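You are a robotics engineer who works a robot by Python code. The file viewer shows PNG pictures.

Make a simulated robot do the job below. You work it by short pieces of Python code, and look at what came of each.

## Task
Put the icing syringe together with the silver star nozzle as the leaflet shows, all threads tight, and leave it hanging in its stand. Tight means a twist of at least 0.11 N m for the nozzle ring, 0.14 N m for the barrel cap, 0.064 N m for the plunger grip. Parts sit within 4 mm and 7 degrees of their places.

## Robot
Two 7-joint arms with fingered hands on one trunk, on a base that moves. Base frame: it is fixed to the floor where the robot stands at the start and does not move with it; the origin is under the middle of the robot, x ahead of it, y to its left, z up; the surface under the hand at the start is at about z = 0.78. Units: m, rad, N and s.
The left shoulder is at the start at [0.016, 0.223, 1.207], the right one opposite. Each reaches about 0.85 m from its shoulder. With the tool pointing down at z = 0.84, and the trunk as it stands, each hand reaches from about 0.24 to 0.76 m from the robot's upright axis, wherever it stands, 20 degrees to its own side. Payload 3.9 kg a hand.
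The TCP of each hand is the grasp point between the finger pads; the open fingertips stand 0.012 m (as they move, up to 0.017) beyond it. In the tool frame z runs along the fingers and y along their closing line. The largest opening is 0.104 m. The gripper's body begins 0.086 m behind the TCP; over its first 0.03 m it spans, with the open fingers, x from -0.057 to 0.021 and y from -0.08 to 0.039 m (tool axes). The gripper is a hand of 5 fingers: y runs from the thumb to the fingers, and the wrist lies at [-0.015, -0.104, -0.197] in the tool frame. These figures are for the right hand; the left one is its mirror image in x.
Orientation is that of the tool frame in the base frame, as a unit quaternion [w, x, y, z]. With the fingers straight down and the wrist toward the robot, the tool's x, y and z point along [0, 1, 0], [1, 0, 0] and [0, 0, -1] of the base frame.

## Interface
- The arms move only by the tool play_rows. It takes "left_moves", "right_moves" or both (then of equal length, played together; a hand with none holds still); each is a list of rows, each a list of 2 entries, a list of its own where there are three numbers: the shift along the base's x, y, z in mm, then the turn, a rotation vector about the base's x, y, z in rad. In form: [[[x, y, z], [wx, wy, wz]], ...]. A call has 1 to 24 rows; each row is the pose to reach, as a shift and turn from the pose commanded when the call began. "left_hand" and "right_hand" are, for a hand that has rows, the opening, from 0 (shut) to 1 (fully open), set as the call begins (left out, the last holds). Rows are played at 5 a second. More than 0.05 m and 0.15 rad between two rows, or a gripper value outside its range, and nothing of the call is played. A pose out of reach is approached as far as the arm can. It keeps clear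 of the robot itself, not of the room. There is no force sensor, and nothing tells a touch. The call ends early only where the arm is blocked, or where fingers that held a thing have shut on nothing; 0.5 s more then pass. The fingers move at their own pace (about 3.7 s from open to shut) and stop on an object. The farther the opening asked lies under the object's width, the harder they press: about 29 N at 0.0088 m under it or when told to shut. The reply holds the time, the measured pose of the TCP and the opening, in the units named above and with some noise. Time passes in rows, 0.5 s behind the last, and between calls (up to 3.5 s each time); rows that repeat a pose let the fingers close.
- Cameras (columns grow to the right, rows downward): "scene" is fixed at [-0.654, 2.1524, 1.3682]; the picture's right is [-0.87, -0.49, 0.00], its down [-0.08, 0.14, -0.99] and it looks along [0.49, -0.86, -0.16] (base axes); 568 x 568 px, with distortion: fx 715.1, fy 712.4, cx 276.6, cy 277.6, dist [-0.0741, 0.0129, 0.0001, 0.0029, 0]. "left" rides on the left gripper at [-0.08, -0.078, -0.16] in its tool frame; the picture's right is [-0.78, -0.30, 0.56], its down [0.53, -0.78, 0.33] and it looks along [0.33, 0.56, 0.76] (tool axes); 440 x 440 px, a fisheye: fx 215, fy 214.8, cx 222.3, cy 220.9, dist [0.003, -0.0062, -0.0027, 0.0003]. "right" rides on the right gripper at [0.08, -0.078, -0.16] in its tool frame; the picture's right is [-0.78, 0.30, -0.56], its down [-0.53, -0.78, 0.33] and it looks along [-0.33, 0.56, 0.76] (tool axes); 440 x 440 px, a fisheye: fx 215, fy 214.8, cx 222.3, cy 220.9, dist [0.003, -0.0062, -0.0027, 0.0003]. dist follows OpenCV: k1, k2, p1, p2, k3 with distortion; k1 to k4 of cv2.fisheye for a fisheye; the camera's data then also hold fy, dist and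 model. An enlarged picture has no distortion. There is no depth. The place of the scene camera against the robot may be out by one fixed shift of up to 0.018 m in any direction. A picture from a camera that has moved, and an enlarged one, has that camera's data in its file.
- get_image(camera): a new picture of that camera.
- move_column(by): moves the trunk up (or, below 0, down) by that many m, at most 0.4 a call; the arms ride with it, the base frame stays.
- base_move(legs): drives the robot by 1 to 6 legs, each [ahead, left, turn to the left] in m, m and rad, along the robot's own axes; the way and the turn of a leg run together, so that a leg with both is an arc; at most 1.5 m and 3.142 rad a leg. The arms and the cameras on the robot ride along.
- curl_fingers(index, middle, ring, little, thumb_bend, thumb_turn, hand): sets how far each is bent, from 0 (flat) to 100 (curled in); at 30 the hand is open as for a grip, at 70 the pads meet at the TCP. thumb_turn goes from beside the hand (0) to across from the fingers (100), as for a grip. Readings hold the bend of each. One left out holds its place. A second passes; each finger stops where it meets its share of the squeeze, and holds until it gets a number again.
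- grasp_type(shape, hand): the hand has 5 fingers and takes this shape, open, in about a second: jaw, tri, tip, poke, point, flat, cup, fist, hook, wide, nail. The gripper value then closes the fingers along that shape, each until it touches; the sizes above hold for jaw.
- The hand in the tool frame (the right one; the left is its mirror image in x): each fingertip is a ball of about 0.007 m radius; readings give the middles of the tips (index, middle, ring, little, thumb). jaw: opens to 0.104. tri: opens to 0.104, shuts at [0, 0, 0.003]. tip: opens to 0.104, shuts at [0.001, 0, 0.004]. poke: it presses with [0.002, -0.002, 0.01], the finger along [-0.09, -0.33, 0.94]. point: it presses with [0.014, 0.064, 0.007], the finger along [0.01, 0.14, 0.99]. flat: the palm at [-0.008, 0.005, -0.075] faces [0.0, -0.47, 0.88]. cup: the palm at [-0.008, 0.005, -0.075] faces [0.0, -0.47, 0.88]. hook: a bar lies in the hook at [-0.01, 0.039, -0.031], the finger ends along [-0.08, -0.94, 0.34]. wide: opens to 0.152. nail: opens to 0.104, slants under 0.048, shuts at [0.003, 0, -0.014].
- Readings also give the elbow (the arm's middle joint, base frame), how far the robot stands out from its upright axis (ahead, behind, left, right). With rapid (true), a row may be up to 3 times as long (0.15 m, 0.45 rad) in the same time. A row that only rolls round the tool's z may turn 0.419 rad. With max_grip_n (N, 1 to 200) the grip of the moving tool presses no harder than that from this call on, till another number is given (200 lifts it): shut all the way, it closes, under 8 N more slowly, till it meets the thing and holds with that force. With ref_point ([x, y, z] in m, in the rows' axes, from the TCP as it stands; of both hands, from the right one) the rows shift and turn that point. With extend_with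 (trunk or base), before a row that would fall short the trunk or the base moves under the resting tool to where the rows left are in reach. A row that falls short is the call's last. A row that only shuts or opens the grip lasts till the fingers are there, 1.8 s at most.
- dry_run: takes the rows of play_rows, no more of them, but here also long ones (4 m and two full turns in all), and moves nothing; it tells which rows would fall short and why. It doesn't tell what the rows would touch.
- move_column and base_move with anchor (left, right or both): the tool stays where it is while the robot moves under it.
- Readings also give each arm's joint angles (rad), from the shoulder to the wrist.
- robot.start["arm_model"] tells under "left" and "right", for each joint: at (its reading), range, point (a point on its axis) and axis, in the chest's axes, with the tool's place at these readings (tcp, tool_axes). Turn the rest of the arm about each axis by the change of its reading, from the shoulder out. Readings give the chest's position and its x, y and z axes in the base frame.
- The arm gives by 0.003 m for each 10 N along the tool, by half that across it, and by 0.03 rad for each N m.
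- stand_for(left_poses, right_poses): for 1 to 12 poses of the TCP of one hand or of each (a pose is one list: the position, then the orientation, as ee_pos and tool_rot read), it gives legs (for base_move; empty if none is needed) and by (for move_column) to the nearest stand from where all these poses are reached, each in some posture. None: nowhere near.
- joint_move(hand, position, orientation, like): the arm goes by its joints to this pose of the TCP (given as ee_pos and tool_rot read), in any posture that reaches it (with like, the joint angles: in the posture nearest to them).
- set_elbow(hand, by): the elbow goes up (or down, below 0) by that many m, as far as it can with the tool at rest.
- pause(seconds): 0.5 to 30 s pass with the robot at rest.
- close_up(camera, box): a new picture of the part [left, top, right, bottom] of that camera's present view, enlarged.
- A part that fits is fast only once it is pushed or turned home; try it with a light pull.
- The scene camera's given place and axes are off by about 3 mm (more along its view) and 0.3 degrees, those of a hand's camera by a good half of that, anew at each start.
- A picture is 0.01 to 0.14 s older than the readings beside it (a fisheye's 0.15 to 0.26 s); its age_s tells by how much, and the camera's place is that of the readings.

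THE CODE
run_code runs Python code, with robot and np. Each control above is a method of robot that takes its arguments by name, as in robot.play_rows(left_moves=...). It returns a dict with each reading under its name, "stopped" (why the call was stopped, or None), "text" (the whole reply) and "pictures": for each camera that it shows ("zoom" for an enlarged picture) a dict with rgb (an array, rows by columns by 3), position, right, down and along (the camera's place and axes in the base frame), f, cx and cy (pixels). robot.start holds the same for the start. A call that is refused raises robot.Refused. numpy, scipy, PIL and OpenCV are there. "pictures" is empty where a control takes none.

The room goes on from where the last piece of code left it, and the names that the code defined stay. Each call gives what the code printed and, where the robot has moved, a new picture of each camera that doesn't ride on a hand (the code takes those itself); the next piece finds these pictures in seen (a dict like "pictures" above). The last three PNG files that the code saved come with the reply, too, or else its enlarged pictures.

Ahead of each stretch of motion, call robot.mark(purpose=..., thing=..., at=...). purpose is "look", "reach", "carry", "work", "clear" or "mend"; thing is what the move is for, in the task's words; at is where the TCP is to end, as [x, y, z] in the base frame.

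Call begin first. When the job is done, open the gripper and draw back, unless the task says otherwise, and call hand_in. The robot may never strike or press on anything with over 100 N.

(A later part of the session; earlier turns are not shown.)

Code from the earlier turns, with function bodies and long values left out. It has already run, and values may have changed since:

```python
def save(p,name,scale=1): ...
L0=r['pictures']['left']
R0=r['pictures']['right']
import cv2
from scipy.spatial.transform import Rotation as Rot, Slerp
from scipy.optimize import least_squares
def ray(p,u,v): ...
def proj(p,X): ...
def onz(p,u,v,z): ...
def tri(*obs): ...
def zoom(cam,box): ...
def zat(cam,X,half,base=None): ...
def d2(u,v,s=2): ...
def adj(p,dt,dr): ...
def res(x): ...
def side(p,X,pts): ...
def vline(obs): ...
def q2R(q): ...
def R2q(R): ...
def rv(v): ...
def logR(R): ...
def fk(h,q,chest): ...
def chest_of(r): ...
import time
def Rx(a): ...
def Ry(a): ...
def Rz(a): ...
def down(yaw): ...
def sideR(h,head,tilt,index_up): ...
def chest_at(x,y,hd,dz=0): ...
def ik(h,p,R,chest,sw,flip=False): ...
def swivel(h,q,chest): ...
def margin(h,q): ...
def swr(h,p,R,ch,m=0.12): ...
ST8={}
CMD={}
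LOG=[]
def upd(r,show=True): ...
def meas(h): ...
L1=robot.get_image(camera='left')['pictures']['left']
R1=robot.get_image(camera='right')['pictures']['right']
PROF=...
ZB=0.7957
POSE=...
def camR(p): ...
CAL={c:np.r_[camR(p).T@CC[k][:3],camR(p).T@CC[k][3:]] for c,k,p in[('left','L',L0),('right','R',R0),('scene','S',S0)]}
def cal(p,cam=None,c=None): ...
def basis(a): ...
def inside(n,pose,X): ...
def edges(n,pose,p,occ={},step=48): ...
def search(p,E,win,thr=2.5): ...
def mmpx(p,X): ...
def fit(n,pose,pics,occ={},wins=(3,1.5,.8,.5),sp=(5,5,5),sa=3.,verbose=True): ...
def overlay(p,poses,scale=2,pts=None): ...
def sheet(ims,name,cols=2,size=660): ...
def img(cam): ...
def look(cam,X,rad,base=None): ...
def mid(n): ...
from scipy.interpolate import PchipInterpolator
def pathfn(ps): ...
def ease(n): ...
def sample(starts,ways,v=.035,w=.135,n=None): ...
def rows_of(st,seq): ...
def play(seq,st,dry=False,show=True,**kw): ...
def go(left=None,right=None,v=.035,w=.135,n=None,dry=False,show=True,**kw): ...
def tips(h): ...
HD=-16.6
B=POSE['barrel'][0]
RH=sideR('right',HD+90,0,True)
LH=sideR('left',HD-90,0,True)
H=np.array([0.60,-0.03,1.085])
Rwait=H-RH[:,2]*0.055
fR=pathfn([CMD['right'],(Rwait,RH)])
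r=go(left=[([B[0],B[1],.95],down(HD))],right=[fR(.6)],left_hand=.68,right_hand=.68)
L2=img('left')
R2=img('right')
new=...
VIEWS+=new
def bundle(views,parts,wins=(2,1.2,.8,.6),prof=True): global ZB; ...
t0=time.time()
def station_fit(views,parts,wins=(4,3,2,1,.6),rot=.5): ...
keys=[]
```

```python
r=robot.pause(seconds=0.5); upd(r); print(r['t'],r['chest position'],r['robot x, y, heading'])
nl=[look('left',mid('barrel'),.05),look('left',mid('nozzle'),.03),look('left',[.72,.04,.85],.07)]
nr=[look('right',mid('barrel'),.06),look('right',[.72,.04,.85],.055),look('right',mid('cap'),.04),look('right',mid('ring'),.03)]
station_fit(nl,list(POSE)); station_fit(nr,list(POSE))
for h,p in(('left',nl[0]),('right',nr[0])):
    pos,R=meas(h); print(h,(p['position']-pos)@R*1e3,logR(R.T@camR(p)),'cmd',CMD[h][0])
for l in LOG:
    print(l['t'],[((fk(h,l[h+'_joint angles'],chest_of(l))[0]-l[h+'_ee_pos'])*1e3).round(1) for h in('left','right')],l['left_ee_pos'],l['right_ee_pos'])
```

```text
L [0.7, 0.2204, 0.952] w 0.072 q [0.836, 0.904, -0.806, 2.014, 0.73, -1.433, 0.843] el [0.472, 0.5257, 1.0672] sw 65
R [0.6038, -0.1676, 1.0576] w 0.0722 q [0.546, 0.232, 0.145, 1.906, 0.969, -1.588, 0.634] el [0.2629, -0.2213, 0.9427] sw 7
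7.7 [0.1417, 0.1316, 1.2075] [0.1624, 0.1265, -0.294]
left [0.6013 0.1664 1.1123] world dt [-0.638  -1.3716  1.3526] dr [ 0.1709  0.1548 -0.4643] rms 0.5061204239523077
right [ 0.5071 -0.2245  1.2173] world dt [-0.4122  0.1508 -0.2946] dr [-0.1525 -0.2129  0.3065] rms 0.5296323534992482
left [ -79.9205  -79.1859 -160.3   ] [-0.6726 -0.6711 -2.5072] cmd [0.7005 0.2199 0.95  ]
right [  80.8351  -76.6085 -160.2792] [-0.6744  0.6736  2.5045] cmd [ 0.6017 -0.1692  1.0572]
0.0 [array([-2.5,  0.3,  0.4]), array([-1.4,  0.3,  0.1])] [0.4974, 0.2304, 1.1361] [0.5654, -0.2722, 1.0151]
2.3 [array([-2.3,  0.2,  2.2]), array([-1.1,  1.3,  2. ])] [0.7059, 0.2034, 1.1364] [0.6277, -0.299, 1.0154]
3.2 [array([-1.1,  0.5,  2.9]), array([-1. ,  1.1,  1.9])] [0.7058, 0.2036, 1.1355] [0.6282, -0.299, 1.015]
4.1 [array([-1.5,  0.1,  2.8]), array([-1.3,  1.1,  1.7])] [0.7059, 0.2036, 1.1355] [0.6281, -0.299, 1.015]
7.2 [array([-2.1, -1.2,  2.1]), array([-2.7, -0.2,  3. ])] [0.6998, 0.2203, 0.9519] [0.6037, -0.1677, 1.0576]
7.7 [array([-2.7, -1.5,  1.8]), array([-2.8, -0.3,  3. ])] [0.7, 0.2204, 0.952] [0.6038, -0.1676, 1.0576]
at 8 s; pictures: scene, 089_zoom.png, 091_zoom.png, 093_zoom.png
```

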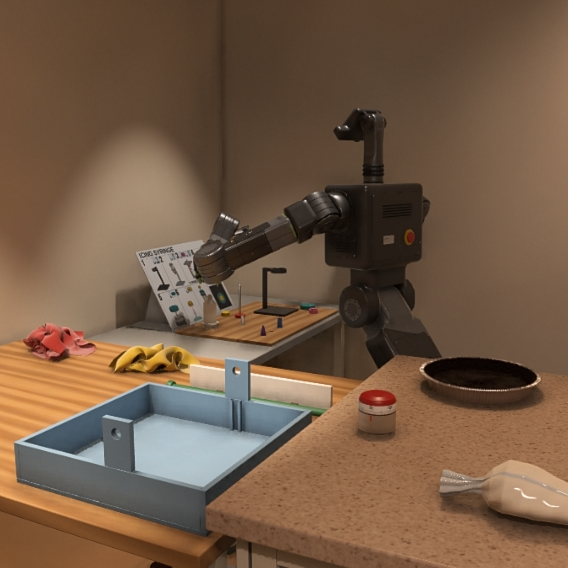

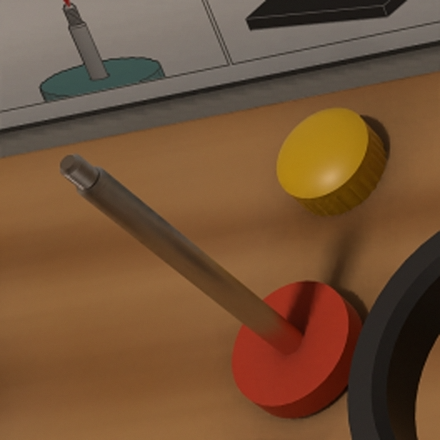

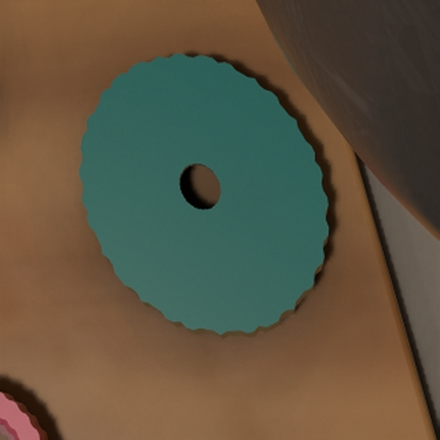

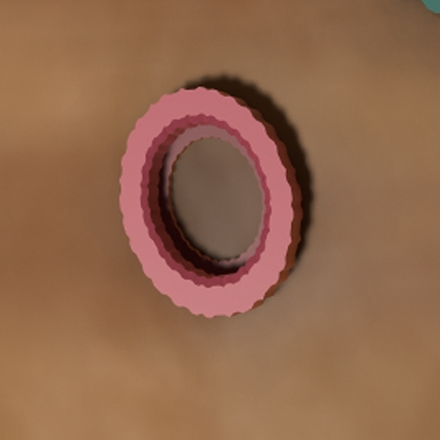

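```python
SX={}
def skey(p): return (p['cam'],tuple(p['position']))
def cal(p,cam=None,c=None):
    cam=cam or p['cam']
    if c is None: c=CAL[cam]+SX.get((cam,tuple(p['position'])),0)
    R=camR(p); q=dict(p); Rn=R@rv(c[3:])
    q['position']=np.array(p['position'])+R@c[:3]; q['right'],q['down'],q['along']=Rn.T; return q
VIEWS=[p for p in VIEWS if skey(p)!=('left',tuple(L2['position']))]+nl
for k in {skey(p) for p in VIEWS if p['cam']!='scene'}: SX[k]=station_fit([p for p in VIEWS if skey(p)==k],list(POSE))/1e3
def bundle(views,parts,wins=(1.2,.8,.6),prof=True):
    global ZB
    cams=['left','right','scene']; P0={n:np.array(PROF[n],float) for n in parts}
    for w in wins:
        M=[]
        for p in views:
            q=cal(p)
            for n in parts:
                if n not in p.get('only',parts): continue
                if (POSE[n][0]-q['position'])@q['along']<.03: continue
                E=edges(n,POSE[n],q,POSE,step=36)
                if len(E['X'])<25: continue
                m=search(q,E,max(1.5,w*mmpx(q,POSE[n][0])),thr=4)
                if len(m['X'])>10: M.append((p,n,m))
        off={};k=19
        for n in parts: off[n]=k; k+=3+2*len(PROF[n])
        keys=sorted({skey(p) for p in views if p['cam']!='scene'}); ko={kk:k+6*i for i,kk in enumerate(keys)}; k+=6*len(keys)
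        def f(x):
            r=[];Q={}
            for p,n,m in M:
                if id(p) not in Q:
                    i=cams.index(p['cam']); c=CAL[p['cam']]+x[6*i:6*i+6]/1e3; kk=skey(p)
                    if kk in ko: c=c+SX[kk]+x[ko[kk]:ko[kk]+6]/1e3
                    Q[id(p)]=cal(p,c=c)
                o=off[n]; d=x[o:o+3].copy()
                if n!='stand': d[2]=x[18]
                dp=x[o+3:o+3+2*len(PROF[n])].reshape(-1,2); drh=dp[m['I']]*(1-m['F'][:,None])+dp[m['J']]*m['F'][:,None]
                X=m['X']+(d+m['U']*drh[:,:1]+POSE[n][1]*drh[:,1:])/1e3
                r.append(((proj(Q[id(p)],X)-m['t'])*m['n']).sum(1))
            r=np.concatenate(r); sc=max(.8,w); r=np.sign(r)*sc*np.sqrt(np.log1p((r/sc)**2))/2; pr=[]
            for i,c in enumerate(cams): pr.append((CAL[c]*1e3+x[6*i:6*i+6])/(np.array([1.5]*3+[3]*3) if c!='scene' else np.array([12]*3+[5]*3)))
            for n in parts: o=off[n]; pr.append((np.array(PROF[n]).ravel()+x[o+3:o+3+2*len(PROF[n])]-P0[n].ravel())/(.3 if prof else .02)); pr.append(x[o:o+3]/20)
            for kk in ko: pr.append((SX[kk]*1e3+x[ko[kk]:ko[kk]+6])/np.array([.8]*3+[.8]*3))
            return np.r_[r,np.concatenate(pr)]
        s=least_squares(f,np.zeros(k),max_nfev=6); x=s.x
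        for i,c in enumerate(cams): CAL[c]=CAL[c]+x[6*i:6*i+6]/1e3
        for kk in ko: SX[kk]=SX[kk]+x[ko[kk]:ko[kk]+6]/1e3
        ZB+=x[18]/1e3
        for n in parts:
            o=off[n]; d=x[o:o+3].copy()
            if n!='stand': d[2]=x[18]
            POSE[n]=(POSE[n][0]+d/1e3,POSE[n][1]); pf=np.array(PROF[n],float); z=pf[:,0]==0; pf+=x[o+3:o+3+2*len(pf)].reshape(-1,2); pf[z,0]=0; PROF[n]=[tuple(map(float,a)) for a in pf.round(2)]
        N=sum(len(m['X']) for p,n,m in M); print(w,N,'rms',np.sqrt(np.mean(s.fun[:N]**2))*2)
    for kk in ko: print(kk[0],np.array(kk[1]),(SX[kk]*1e3).round(2))
    for c in cams: print(c,CAL[c]*1e3)
    for n in parts: print(n,POSE[n][0],PROF[n])
bundle(VIEWS,list(POSE))
for p,h,pos,q in[(L0,'left',robot.start['left_ee_pos'],robot.start['left_tool_rot']),(L1,'left',LOG[1]['left_ee_pos'],LOG[1]['left_tool_rot']),(nl[0],'left',ST8['left_ee_pos'],ST8['left_tool_rot']),(R0,'right',robot.start['right_ee_pos'],robot.start['right_tool_rot']),(R1,'right',LOG[1]['right_ee_pos'],LOG[1]['right_tool_rot']),(R2,'right',ST8['right_ee_pos'],ST8['right_tool_rot'])]:
    R=q2R(q); c=cal(p); print(h,(c['position']-pos)@R*1e3,logR(R.T@camR(c)))
sheet([overlay(p,POSE) for p in nl[:2]],'a.png')
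```

```text
left [0.4184 0.1504 1.2969] world dt [-0.1529  0.1863  0.3193] dr [ 0.0259 -0.042   0.0291] rms 0.42697703477003124
right [ 0.4901 -0.1922  1.1758] world dt [-0.1621 -0.0352  0.2919] dr [-0.1211 -0.1381  0.0685] rms 0.43603102472293975
right [ 0.5783 -0.2     1.1776] world dt [ 0.7186  0.318  -1.6631] dr [-0.3286 -0.1656  0.3007] rms 0.5797425485234748
left [0.6013 0.1664 1.1123] world dt [-0.638  -1.3716  1.3526] dr [ 0.1709  0.1548 -0.4643] rms 0.5061204239523077
right [ 0.507  -0.2246  1.2173] world dt [-0.3288  0.1165 -0.1811] dr [-0.0932 -0.2464  0.1795] rms 0.5524457672338886
left [0.6079 0.1495 1.2979] world dt [ 0.1736  0.1561 -0.5768] dr [ 0.0021  0.2619 -0.1241] rms 0.44679582407371043
1.2 7829 rms 0.6488217401114591
0.8 7845 rms 0.47704336523202967
0.6 7736 rms 0.4388198462722693
left [0.4184 0.1504 1.2969] [-0.57  0.23 -0.25  0.16 -0.44 -0.45]
left [0.6013 0.1664 1.1123] [ 0.35 -0.8  -0.86  0.13  0.47  0.65]
left [0.6079 0.1495 1.2979] [-0.24  0.13  1.17 -0.58  0.11 -0.21]
right [ 0.4901 -0.1922  1.1758] [ 0.62  0.08 -0.63  0.14  0.04  0.3 ]
right [ 0.507  -0.2246  1.2173] [ 0.02  0.85 -0.64 -0.04 -0.49 -0.09]
right [ 0.5783 -0.2     1.1776] [-0.79 -0.56  1.04 -0.01  0.49 -0.15]
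left [-1.623  -1.5511  0.2139 -4.0128  2.1262 -0.1591]
right [-0.5503  1.3392 -0.8006  1.2932  0.4408  0.7414]
scene [-4.5461  6.5535 -7.4732 -3.9696  0.8098  1.4641]
barrel [0.7023 0.2217 0.7939] [(0.0, 114.5), (4.86, 114.55), (4.88, 114.55), (6.86, 112.97), (6.94, 110.45), (9.87, 110.33), (10.75, 108.81), (10.55, 98.43), (22.51, 86.4), (22.5, 19.38), (28.96, 19.34), (28.8, 15.19), (22.34, 15.2), (22.36, 0.29), (19.5, -0.0), (19.5, 84.0), (0.0, 84.0)]
nozzle [0.6295 0.1301 0.7939] [(0.0, 32.3), (5.23, 32.13), (8.89, 1.43), (10.35, 1.97), (10.39, 0.22), (0.0, -0.0)]
ring [ 0.5018 -0.1569  0.7939] [(9.17, 0.01), (16.3, -0.12), (16.32, 14.8), (12.29, 14.93), (11.08, 13.47), (11.08, 2.31), (9.2, 2.29)]
cap [ 0.5564 -0.2164  0.7939] [(23.2, 0.0), (28.34, 0.02), (28.1, 14.66), (4.55, 14.73), (4.86, 11.79), (23.2, 11.6)]
grip [0.7595 0.0419 0.7939] [(0.0, -0.0), (15.78, 0.2), (15.97, 13.25), (9.22, 17.9), (0.0, 18.6)]
plunger [0.6974 0.0408 0.7939] [(0.0, 0.0), (18.22, -0.17), (18.74, 0.74), (18.89, 12.26), (3.99, 12.27), (3.97, 115.55), (2.83, 115.75), (2.89, 123.99), (0.0, 124.5)]
stand [ 0.6185 -0.1017  0.9597] [(23.33, -13.9), (30.0, -14.02), (30.02, -0.08), (25.36, 0.08), (23.38, -2.08)]
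left [ -79.0144  -77.8048 -162.2668] [-0.6737 -0.6699 -2.5083]
left [ -78.4831  -76.1193 -161.9529] [-0.671  -0.665  -2.5094]
left [ -80.4022  -77.3341 -162.2833] [-0.6707 -0.6652 -2.5091]
right [  79.6628  -77.6372 -161.1437] [-0.6751  0.6755  2.5068]
right [  81.5254  -76.7282 -160.7886] [-0.6764  0.6732  2.5079]
right [  80.4804  -79.3346 -160.4425] [-0.6738  0.6757  2.5045]
at 8 s; pictures: a.png
```

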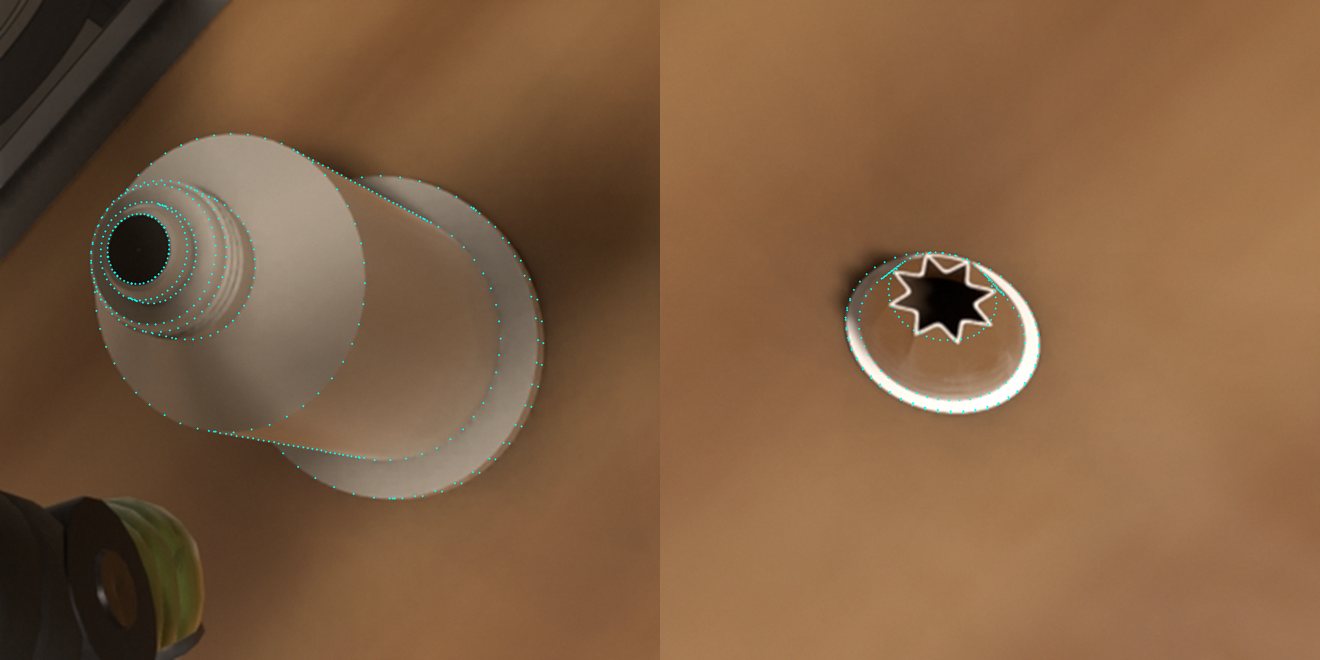

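```python
PROF['barrel']=[(0,114.55),(4.87,114.55),(5.6,114.55),(6.9,113.1),(6.9,110.4),(9.8,110.4),(10.6,109.2),(10.55,98.4),(22.5,86.4),(22.5,19.35),(28.9,19.35),(28.9,15.2),(22.4,15.2),(22.4,0.2),(19.5,0),(19.5,84),(0,84)]
PROF['nozzle']=[(0,32.2),(5.25,32.2),(8.8,2.),(10.35,2.),(10.35,0),(0,0)]
MOUNT={'left':(np.array([-.0796,-.0775,-.1613]),rv([-.6728,-.6685,-2.5085])),'right':(np.array([.0803,-.078,-.1606]),rv([-.6746,.6738,2.5066]))}
def vis_tcp(p):
    c=cal(p); t,Rm=MOUNT[p['cam']]; R=camR(c)@Rm.T; return c['position']-R@t,R
def sync(h,p=None,wv=1.):
    m=meas(h)
    if p is None: est=(2*CMD[h][0]+m[0]+vis_tcp(img(h))[0])/4
    else: est=vis_tcp(p)[0]
    print('sync',h,((est-CMD[h][0])*1e3).round(1),'reading',((m[0]-CMD[h][0])*1e3).round(1)); CMD[h]=(est,CMD[h][1])
sync('left',nl[0]); sync('right',R2)
B=POSE['barrel'][0]; G=np.array([B[0],B[1],.872])+down(HD)[:,1]*.001
robot.mark(purpose='reach',thing='barrel',at=G.tolist())
r=go(left=[(G,down(HD))],right=[(Rwait,RH)],v=.025)
def hold(h,n=1,**kw):
    r=robot.play_rows(**{h+'_moves':[[[0,0,0],[0,0,0]]]*n},**kw); upd(r,False); print(h,'t',r['t'],'w',r[h+'_grip_width'],r[h+'_bend'],r[h+'_fingertips'],r[h+'_ee_pos']); return r
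r=hold('left',1,left_hand=0.0,max_grip_n=14); print(r['text'])
a=look('left',mid('barrel'),.06); b=look('right',mid('barrel'),.08); c=look('scene',mid('barrel'),.12)
sheet([overlay(a,POSE),overlay(b,POSE),c,img('right')],'a.png')
```

```text
sync left [-1.  -0.4  2.7] reading [-0.5  0.5  2. ]
sync right [1.3 2.2 0.7] reading [2.1 1.6 0.4]
L [0.7018, 0.2227, 0.8691] w 0.072 q [0.693, 0.888, -0.867, 1.918, 0.586, -1.241, 0.86] el [0.4547, 0.5286, 1.0452] sw 68
R [0.5835, -0.0824, 1.0864] w 0.0722 q [0.25, 0.19, 0.045, 2.019, 1.307, -1.045, 0.808] el [0.1865, -0.1814, 0.8991] sw 11
  left err mm [-1.5  1.3 -2.9] deg [-0.16  0.02  0.02] rows 6
  right err mm [-0.8  0.3  1.4] deg [-0.18 -0.03 -0.13] rows 6
left t 12.1 w 0.0363 [57.0, 58.0, 98.0, 99.0, 55.0, 100.0] [[-0.0087, 0.0229, 0.0048], [0.0093, 0.022, 0.0037], [0.0254, -0.007, -0.06], [0.0354, -0.0065, -0.0665], [0.0004, -0.029, 0.0024]] [0.7018, 0.2226, 0.869]
t: 12.1
left_ee_pos: [0.7018, 0.2226, 0.869]
left_tool_rot: [0.001, 0.802, 0.598, -0.001]
left_grip_width: 0.0363
left_shape: tri
left_bend: [57.0, 58.0, 98.0, 99.0, 55.0, 100.0]
left_fingertips: [[-0.0087, 0.0229, 0.0048], [0.0093, 0.022, 0.0037], [0.0254, -0.007, -0.06], [0.0354, -0.0065, -0.0665], [0.0004, -0.029, 0.0024]]
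left_joint angles: [0.693, 0.888, -0.867, 1.918, 0.586, -1.241, 0.86]
left_elbow: [0.4547, 0.5286, 1.0452]
right_ee_pos: [0.5836, -0.0824, 1.0863]
right_tool_rot: [-0.421, 0.568, 0.423, 0.567]
right_grip_width: 0.0722
right_shape: tri
right_bend: [43.0, 43.0, 95.0, 96.0, 42.0, 99.0]
right_fingertips: [[0.0089, 0.0416, 0.0037], [-0.0093, 0.0414, 0.0039], [-0.0253, -0.0065, -0.0551], [-0.0361, -0.0083, -0.0612], [-0.0009, -0.0446, 0.0033]]
right_joint angles: [0.25, 0.19, 0.045, 2.019, 1.307, -1.045, 0.808]
right_elbow: [0.1865, -0.1814, 0.8991]
left joints allow a turn about the tool's z of: [3.491, -1.047]
trunk travel left (down, up): [-0.321, 0.07]
robot x, y, heading: [0.1624, 0.1265, -0.294]
stands out: [0.548, 0.355, 0.548, 0.34]
chest position: [0.1413, 0.132, 1.2077]
chest axes: [[0.9581, -0.2859, -0.02], [0.2859, 0.9583, -0.0007], [0.0193, -0.005, 0.9998]]
at 12 s; pictures: scene, a.png
```

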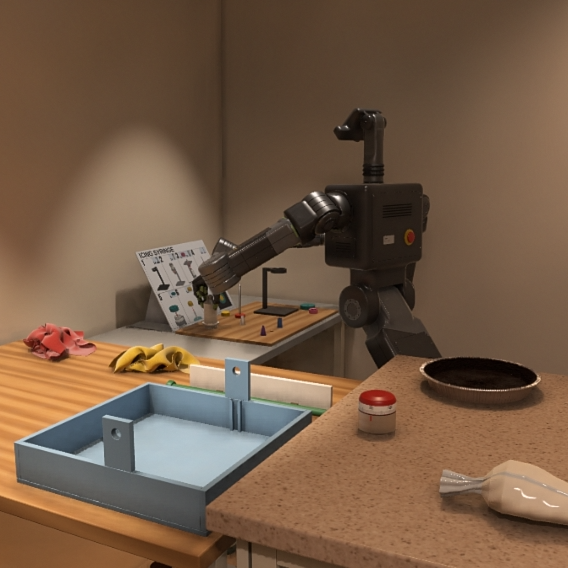

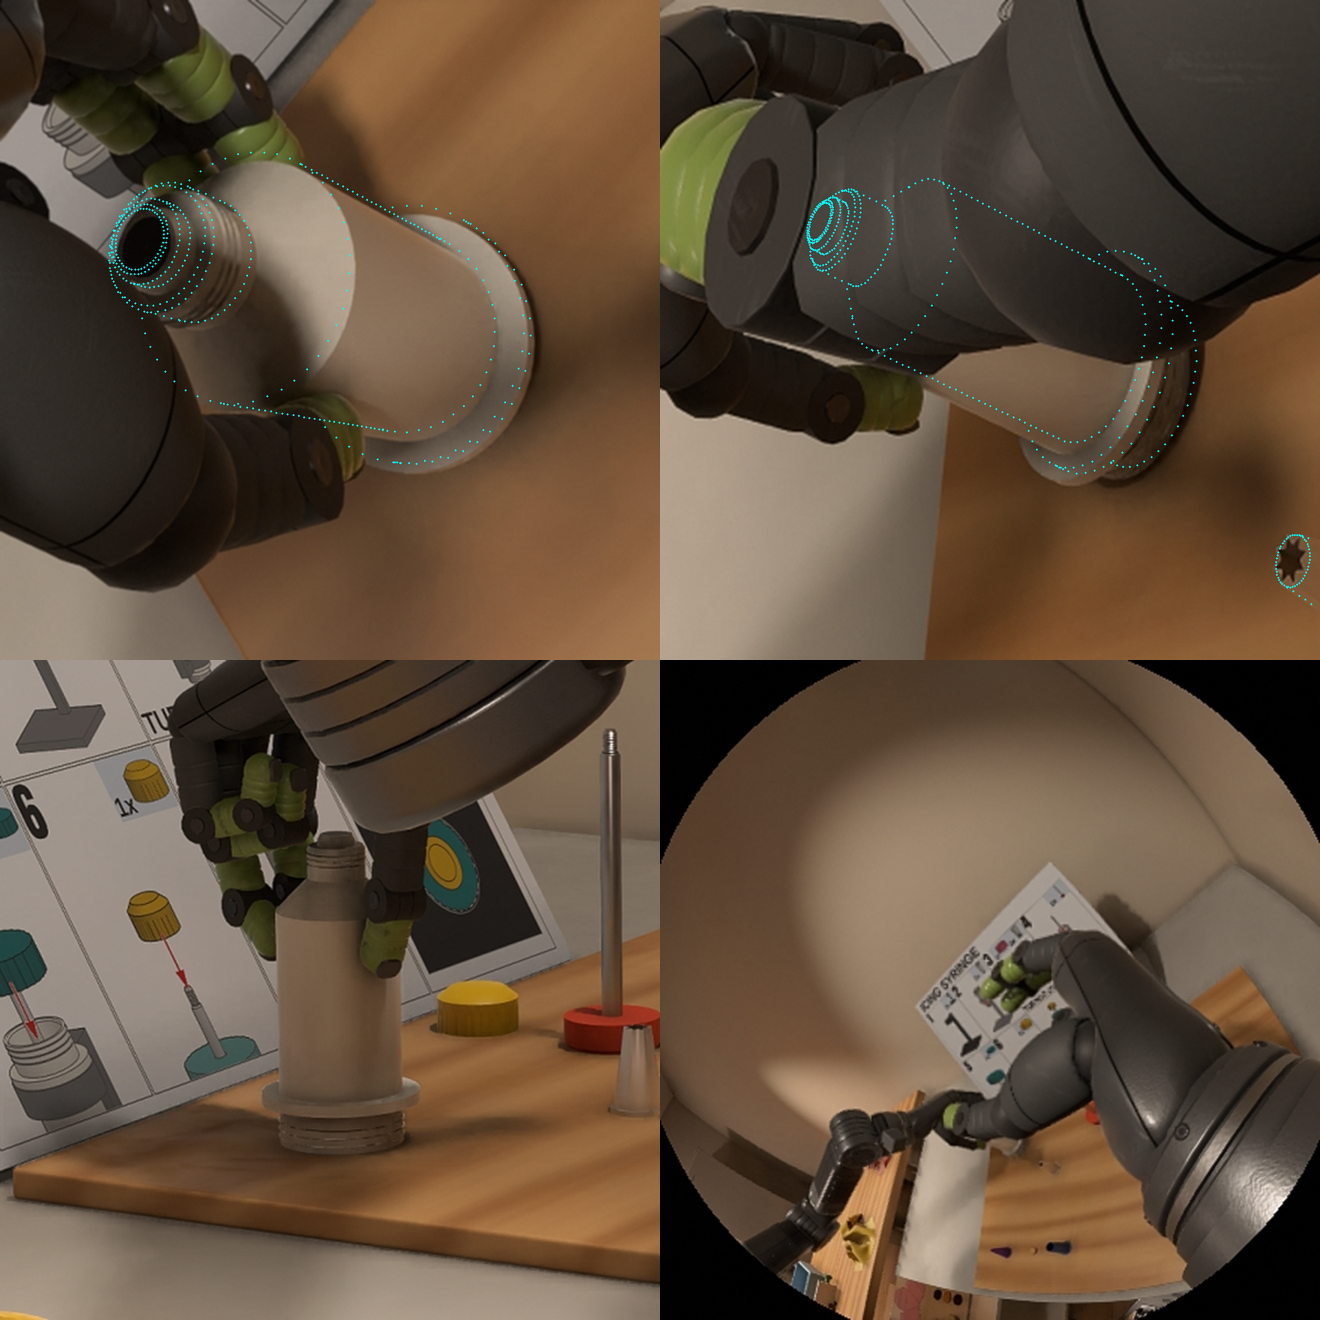

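```python
def sl(Ra,Rb,s): return rv(logR(Rb@Ra.T)*s)@Ra
def to_tool(pose,T): return ((pose[0]-T[0])@T[1],pose[1]@T[1])
def to_world(pose,T): return (T[0]+T[1]@pose[0],T[1]@pose[1])
pb=fit('barrel',POSE['barrel'],[a]); inL=to_tool(pb,vis_tcp(a)); print(inL)
T=H-LH@inL[0]
way=[(G+[0,0,.05],down(HD)),([.68,.175,1.035],sl(down(HD),LH,.4)),(T,LH)]
go(left=way,dry=True)
robot.mark(purpose='carry',thing='barrel',at=T.tolist())
r=go(left=way)
pb=to_world(inL,CMD['left']); POSE['barrel']=pb
a=look('left',mid('barrel'),.06); b=look('right',pb[0]+pb[1]*.03,.07); c=look('scene',pb[0],.12)
sheet([overlay(a,POSE),overlay(b,POSE),overlay(c,POSE),img('left')],'a.png')
```

```text
barrel o [0.7006 0.2228 0.7926] a [ 0.0063 -0.0065  1.    ] n [347] rms 0.40 d mm [-1.6568  1.1305 -1.2461]
(array([-0.0003, -0.0037,  0.0766]), array([-0.0048,  0.0052, -1.    ]))
16 rows: every row is in reach
left fingertips at the last pose, as now bent (base frame): [[0.647, 0.033, 1.092], [0.646, 0.033, 1.074], [0.636, 0.103, 1.058], [0.638, 0.108, 1.047], [0.597, 0.049, 1.083]]
L [0.6264, 0.0417, 1.0822] w 0.0347 q [0.382, 0.641, -0.443, 2.002, 1.414, -0.473, 1.007] el [0.4057, 0.4819, 0.9622] sw 45
R [0.5819, -0.0839, 1.0876] w 0.0722 q [0.248, 0.19, 0.047, 2.021, 1.309, -1.045, 0.808] el [0.1865, -0.1814, 0.8991] sw 10
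  left err mm [ 1.  -0.7 -2.5] deg [-0.32  0.16  0.05] rows 16
at 16 s; pictures: scene, a.png
```

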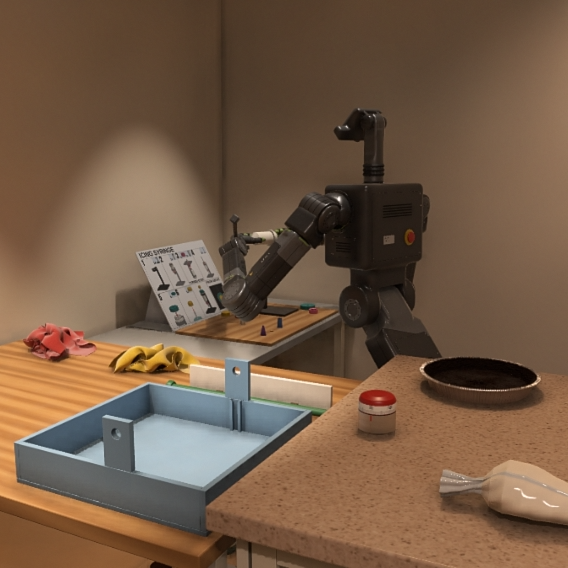

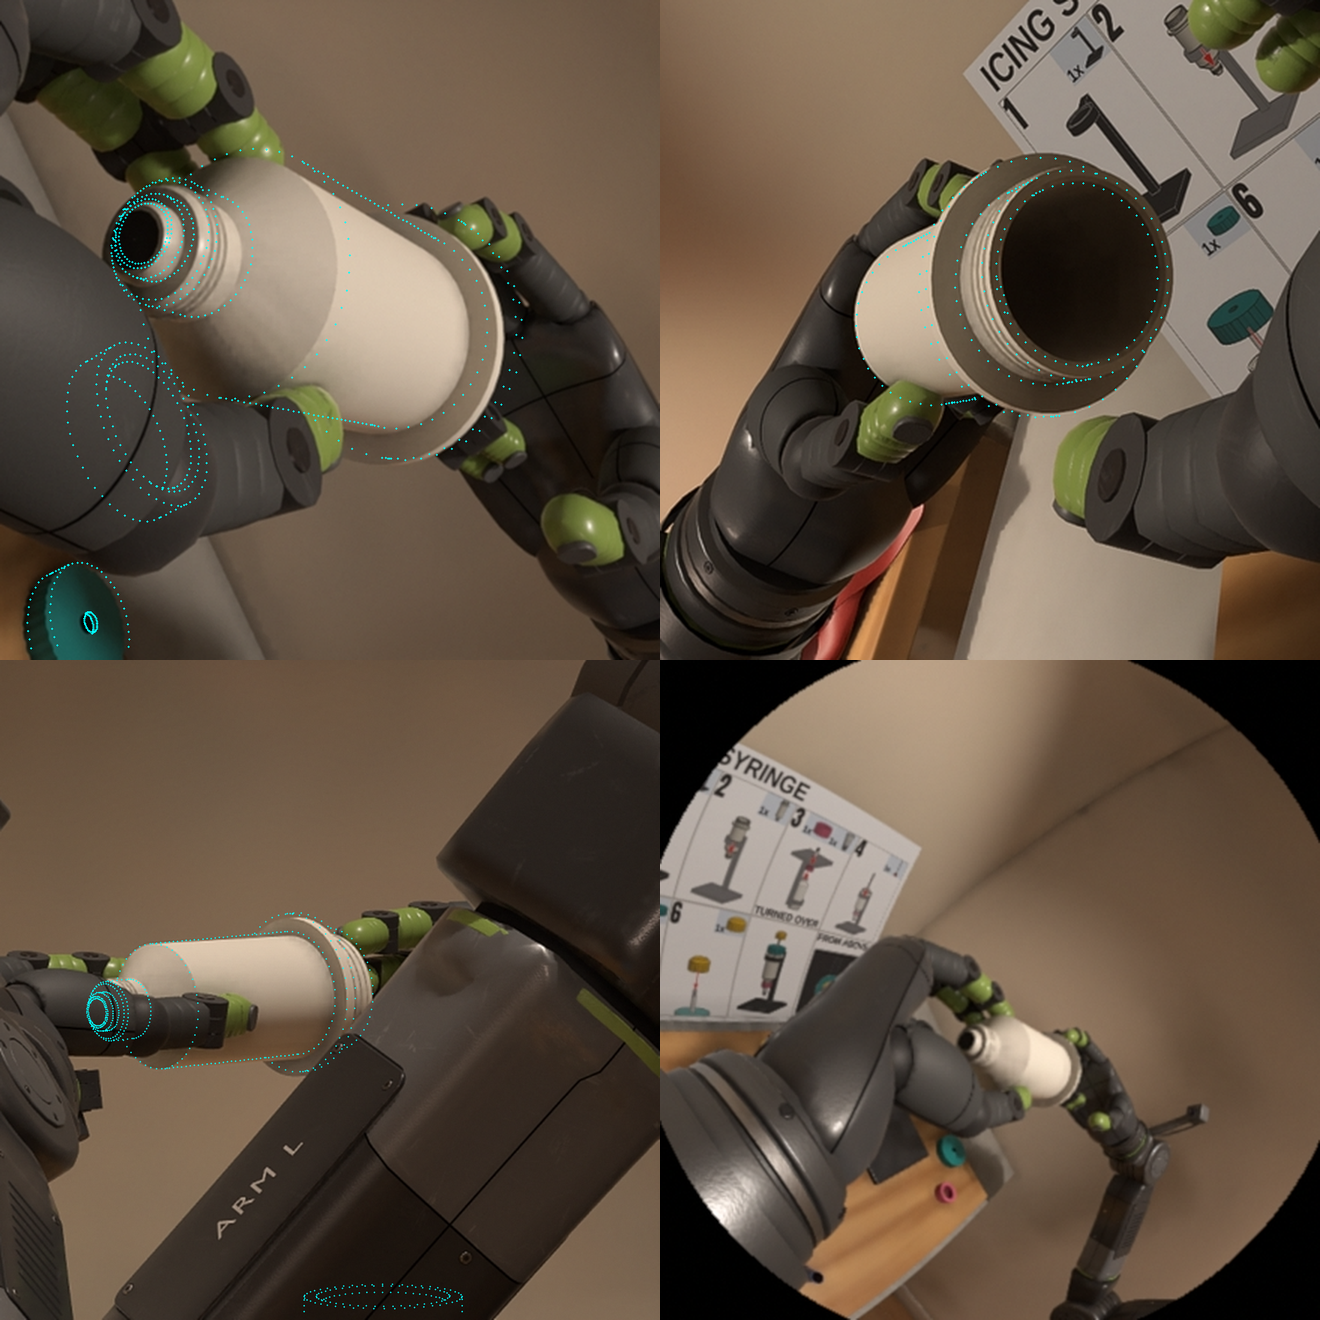

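```python
def darkmask(p,thr=70,it=3):
    im=np.asarray(p['rgb'],float); g=(im[...,1]>im[...,0]*0.98)&(im[...,2]<im[...,1]*0.6)
    return cv2.dilate(g.astype(np.uint8),np.ones((3,3),np.uint8),iterations=it)>0
fa=fit('barrel',pb,[a],wins=(4,3,2,1,.6)); fb=fit('barrel',fa,[b],wins=(3,2,1,.6),sa=1); fc=fit('barrel',fb,[c],wins=(2,1,.6),sp=(2,2,2),sa=1)
print('in L',to_tool(fa,vis_tcp(a)),'in R',to_tool(fb,vis_tcp(b)))
print(vis_tcp(a)[0],CMD['left'][0],vis_tcp(b)[0],CMD['right'][0])
sheet([overlay(a,{'barrel':fa}),overlay(b,{'barrel':fb}),overlay(c,{'barrel':fc})],'a.png')
```

```text
barrel o [ 0.6007 -0.0311  1.0797] a [0.2876 0.9573 0.0285] n [344] rms 0.40 d mm [ 0.6585 -1.1254 -5.2978]
barrel o [ 0.6003 -0.0316  1.0846] a [0.2924 0.9558 0.0292] n [208] rms 0.41 d mm [-0.3484 -0.4442  4.9396]
barrel o [ 0.6017 -0.0316  1.0828] a [0.2803 0.9594 0.0309] n [258] rms 0.44 d mm [ 1.3505  0.0051 -1.8807]
in L (array([ 0.0024, -0.0038,  0.077 ]), array([-0.0339,  0.0015, -0.9994])) in R (array([-0.0027,  0.0023,  0.0539]), array([0.0312, 0.0035, 0.9995]))
[0.6263 0.0416 1.0817] [0.6254 0.0424 1.0847] [ 0.5825 -0.0825  1.0874] [ 0.5843 -0.0827  1.085 ]
at 16 s; pictures: a.png
```

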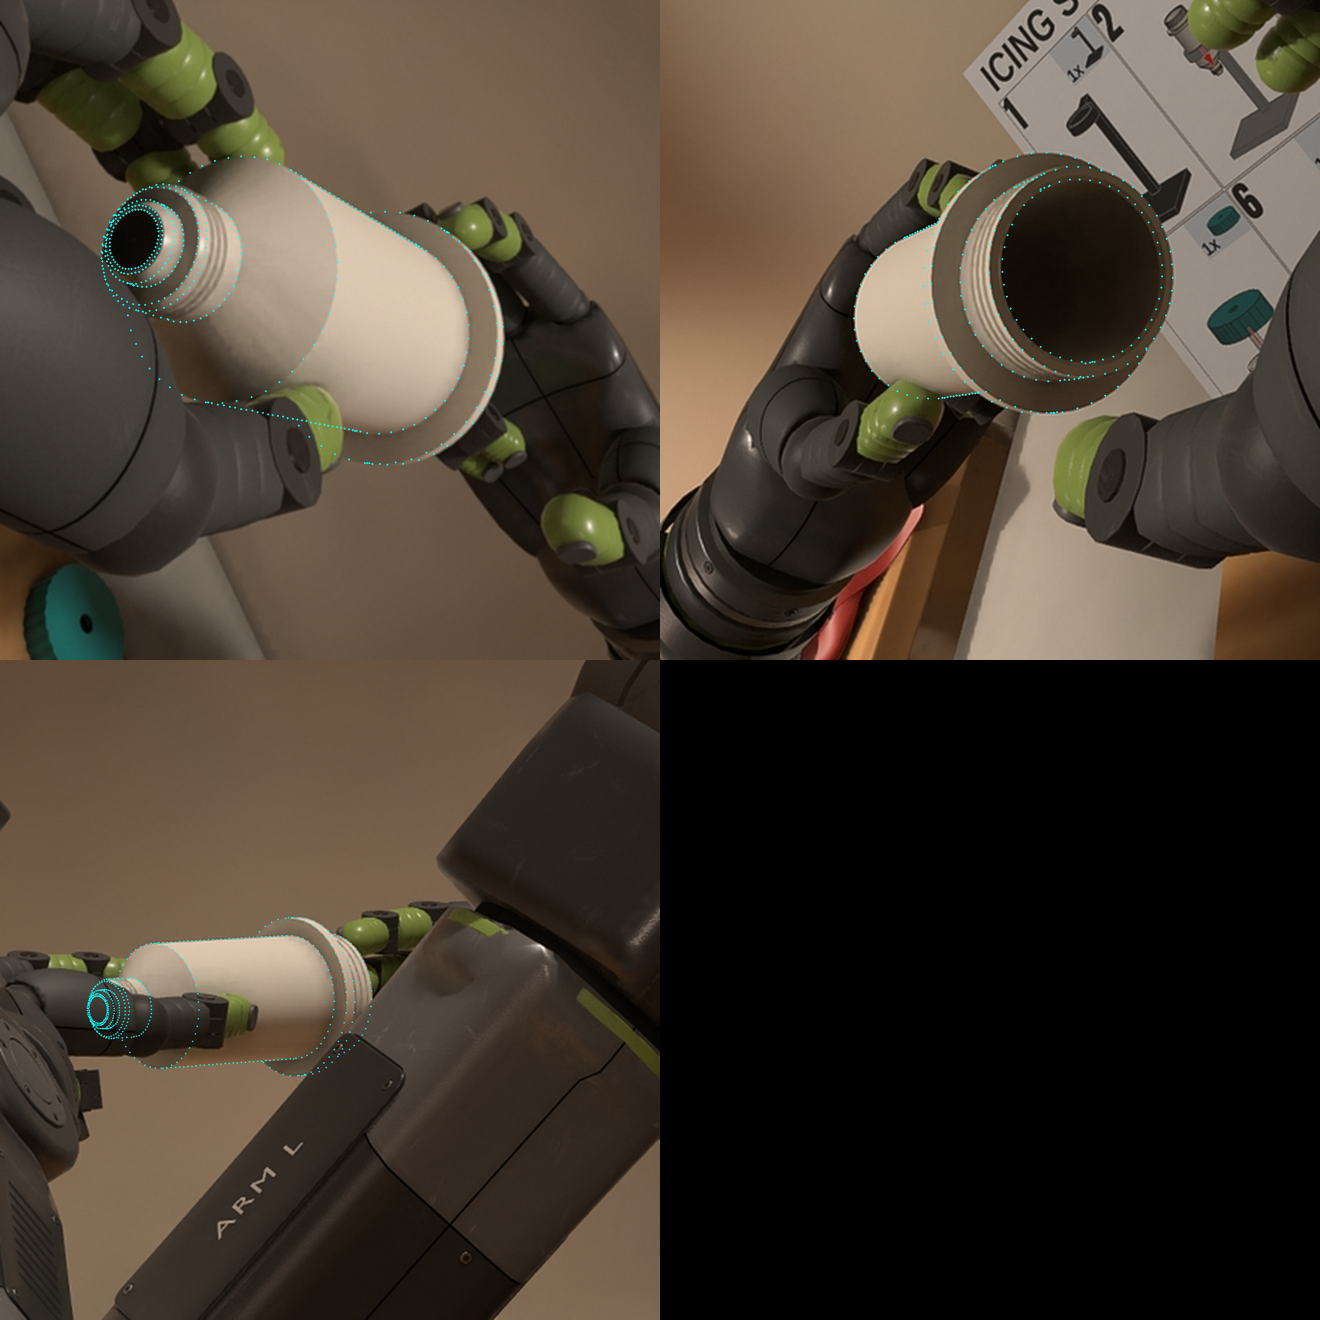

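```python
def align(a,b):
    a=np.array(a,float)/np.linalg.norm(a); b=np.array(b,float)/np.linalg.norm(b); c=np.cross(a,b); s=np.linalg.norm(c)
    return np.eye(3) if s<1e-9 else rv(c/s*np.arctan2(s,a@b))
pw=to_world(to_tool(fb,vis_tcp(b)),CMD['right'])
Rg=align(RH[:,2],pw[1])@RH; Tg=pw[0]-Rg@np.array([0,-.003,-.003])
robot.mark(purpose='reach',thing='barrel',at=Tg.tolist())
go(right=[(Tg,Rg)],v=.018)
r=hold('right',1,right_hand=0.0,max_grip_n=16)
def inhand(h,n,guess,rad=.06,**kw):
    p0=img(h); T=vis_tcp(p0); pw=to_world(guess,T); hm=(min(x for r,x in PROF[n])+max(x for r,x in PROF[n]))/2e3
    z=look(h,pw[0]+pw[1]*hm*kw.pop('f',1),rad,p0); f=fit(n,pw,[z],**kw); t=to_tool(f,T); print('  in',h,t[0]*1e3,t[1]); return t,overlay(z,{n:f})
inR,o1=inhand('right','barrel',(np.array([0,-.003,-.003]),np.array([0,0,1.])),f=.3)
sheet([o1,look('left',pw[0],.07),look('scene',pw[0],.1)],'a.png')
```

```text
L [0.6262, 0.0416, 1.0824] w 0.0345 q [0.382, 0.641, -0.443, 2.004, 1.412, -0.473, 1.012] el [0.4057, 0.4819, 0.9622] sw 45
R [0.6033, -0.03, 1.0812] w 0.0722 q [0.271, 0.218, -0.171, 2.002, 1.218, -0.834, 0.897] el [0.1907, -0.1899, 0.9005] sw 16
  right err mm [-2.3 -0.3 -1.2] deg [0.02 0.08 0.3 ] rows 5
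right t 20.1 w 0.0361 [58.0, 58.0, 99.0, 99.0, 55.0, 100.0] [[0.0091, 0.0228, 0.0039], [-0.0078, 0.0229, 0.0041], [-0.0252, -0.0077, -0.0616], [-0.0364, -0.0075, -0.0657], [-0.0002, -0.0288, 0.0035]] [0.6034, -0.0298, 1.0811]
barrel o [ 0.6012 -0.0308  1.084 ] a [0.282  0.959  0.0281] n [174] rms 0.47 d mm [ 0.5797 -0.8635  1.1715]
  in right [ 1.1915 -2.1988 -3.6265] [-0.0013 -0.0046  1.    ]
at 20 s; pictures: scene, a.png
```

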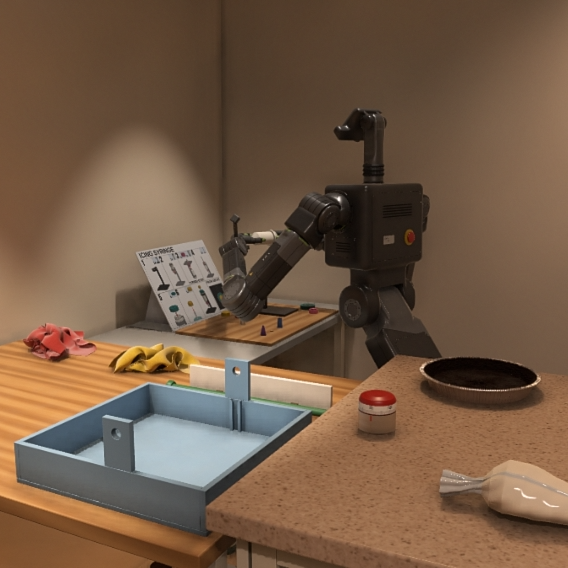

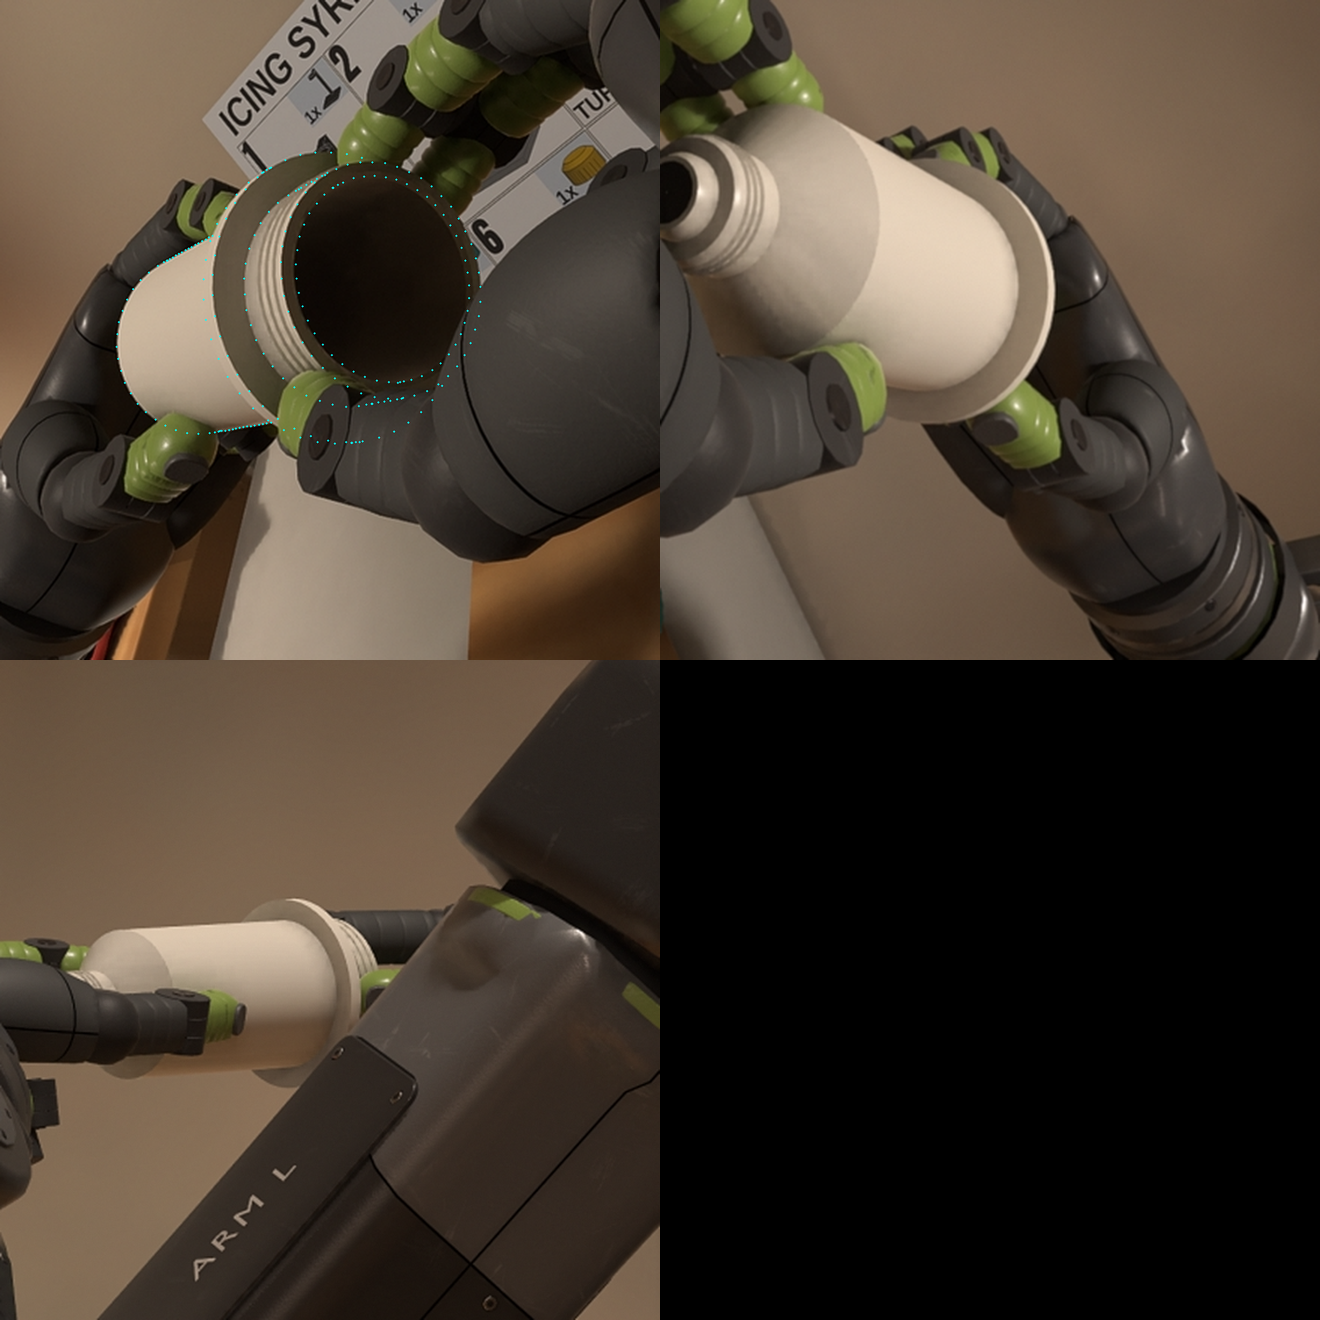

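```python
N=POSE['nozzle'][0]; S=POSE['stand'][0]
Lpre=np.array([N[0],N[1],.885])
pL=CMD['left'][0]; pR=CMD['right'][0]
Rs=down(25); Ts=np.array([S[0],S[1],S[2]+.012+.1145])-Rs@inR[0]
wl=[(pL-LH[:,2]*.065,LH),(np.array([.65,.15,1.02]),sl(LH,down(HD),.5)),(Lpre,down(HD))]
wr=[(pR-Rg[:,2]*.035+[0,0,.003],Rg),((pR+Ts)/2+[0,-.025,.02],sl(Rg,Rs,.5)),(Ts,Rs)]
go(left=wl,right=wr,dry=True)
robot.mark(purpose='carry',thing='barrel',at=Ts.tolist())
r=hold('left',1,left_hand=.62)
inR,o1=inhand('right','barrel',inR,f=.3,wins=(4,3,2,1,.6))
sheet([o1,look('left',pw[0],.07)],'a.png')
```

```text
16 rows: every row is in reach
left fingertips at the last pose, as now bent (base frame): [[0.649, 0.116, 0.879], [0.653, 0.133, 0.879], [0.633, 0.156, 0.949], [0.636, 0.168, 0.953], [0.601, 0.14, 0.88]]
right fingertips at the last pose, as now bent (base frame): [[0.637, -0.085, 1.079], [0.644, -0.1, 1.079], [0.623, -0.129, 1.144], [0.627, -0.139, 1.149], [0.593, -0.115, 1.08]]
left t 21.8 w 0.0661 [45.0, 46.0, 96.0, 97.0, 44.0, 99.0] [[-0.0089, 0.0394, 0.0036], [0.0092, 0.0387, 0.0043], [0.0246, -0.0068, -0.0562], [0.0375, -0.0084, -0.0632], [-0.0009, -0.0406, 0.0029]] [0.626, 0.0416, 1.0823]
barrel o [ 0.6023 -0.029   1.0834] a [ 0.2827  0.9588 -0.0295] n [163] rms 0.49 d mm [ 1.1582  1.9791 -0.4554]
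  in right [ 0.6742 -1.655  -1.4123] [-0.0577 -0.0036  0.9983]
at 22 s; pictures: scene, a.png
```

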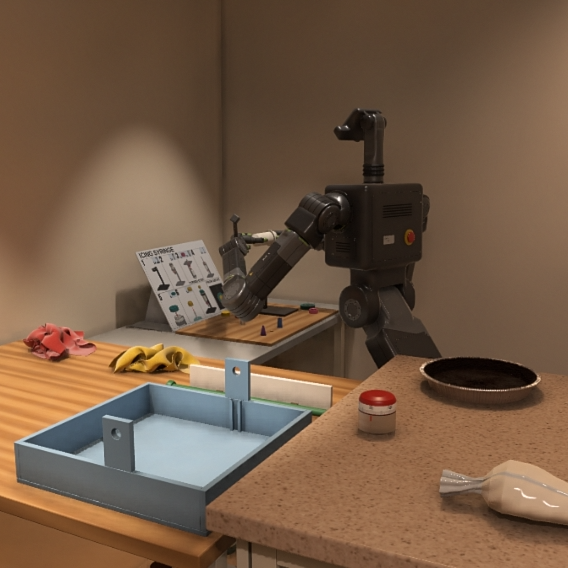

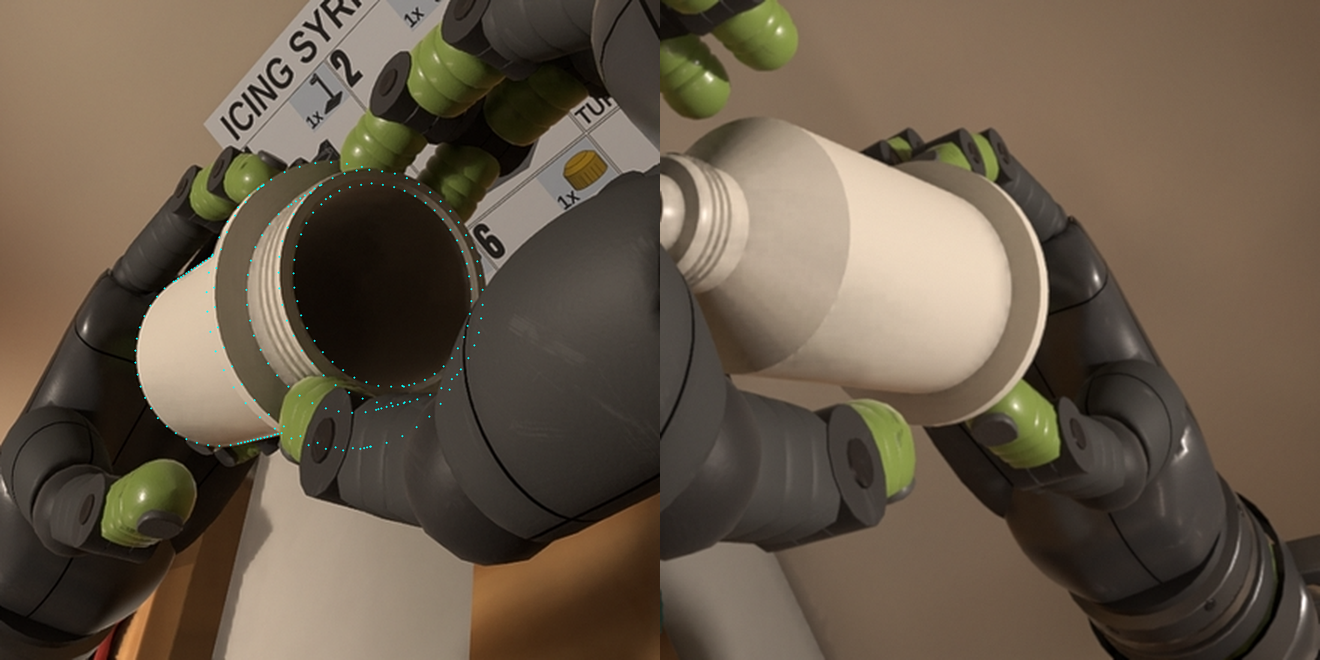

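```python
wr[-1]=(Ts+[0,0,.004],Rs)
r=go(left=wl,right=wr)
inR,o1=inhand('right','barrel',inR,f=.6,rad=.075,wins=(4,3,2,1,.6))
POSE['barrel']=to_world(inR,CMD['right'])
a=look('left',S+[0,0,.04],.1); b=look('right',S,.05); c=look('scene',S+[0,0,.04],.12)
sheet([o1,overlay(a,POSE),overlay(b,POSE),overlay(c,POSE)],'a.png')
```

```text
L [0.6293, 0.1323, 0.884] w 0.0662 q [0.74, 0.679, -0.993, 2.084, 0.419, -1.531, 1.072] el [0.4739, 0.4683, 1.0129] sw 60
R [0.6199, -0.1037, 1.086] w 0.0353 q [1.178, 0.49, -0.73, 1.785, 1.089, -1.62, 0.243] el [0.3418, -0.3085, 1.1007] sw 50
  left err mm [-0.2  2.2 -1. ] deg [-0.07  0.09  0.09] rows 16
  right err mm [-1.1 -1.9 -0.6] deg [-0.32 -0.07 -0.25] rows 16
barrel o [ 0.6179 -0.1043  1.0875] a [-0.0027 -0.0036 -1.    ] n [186] rms 0.49 d mm [-0.0053 -0.1057 -0.0146]
  in right [ 0.5805 -1.7042 -1.3973] [ 0.0008 -0.0023  1.    ]
at 26 s; pictures: scene, a.png
```

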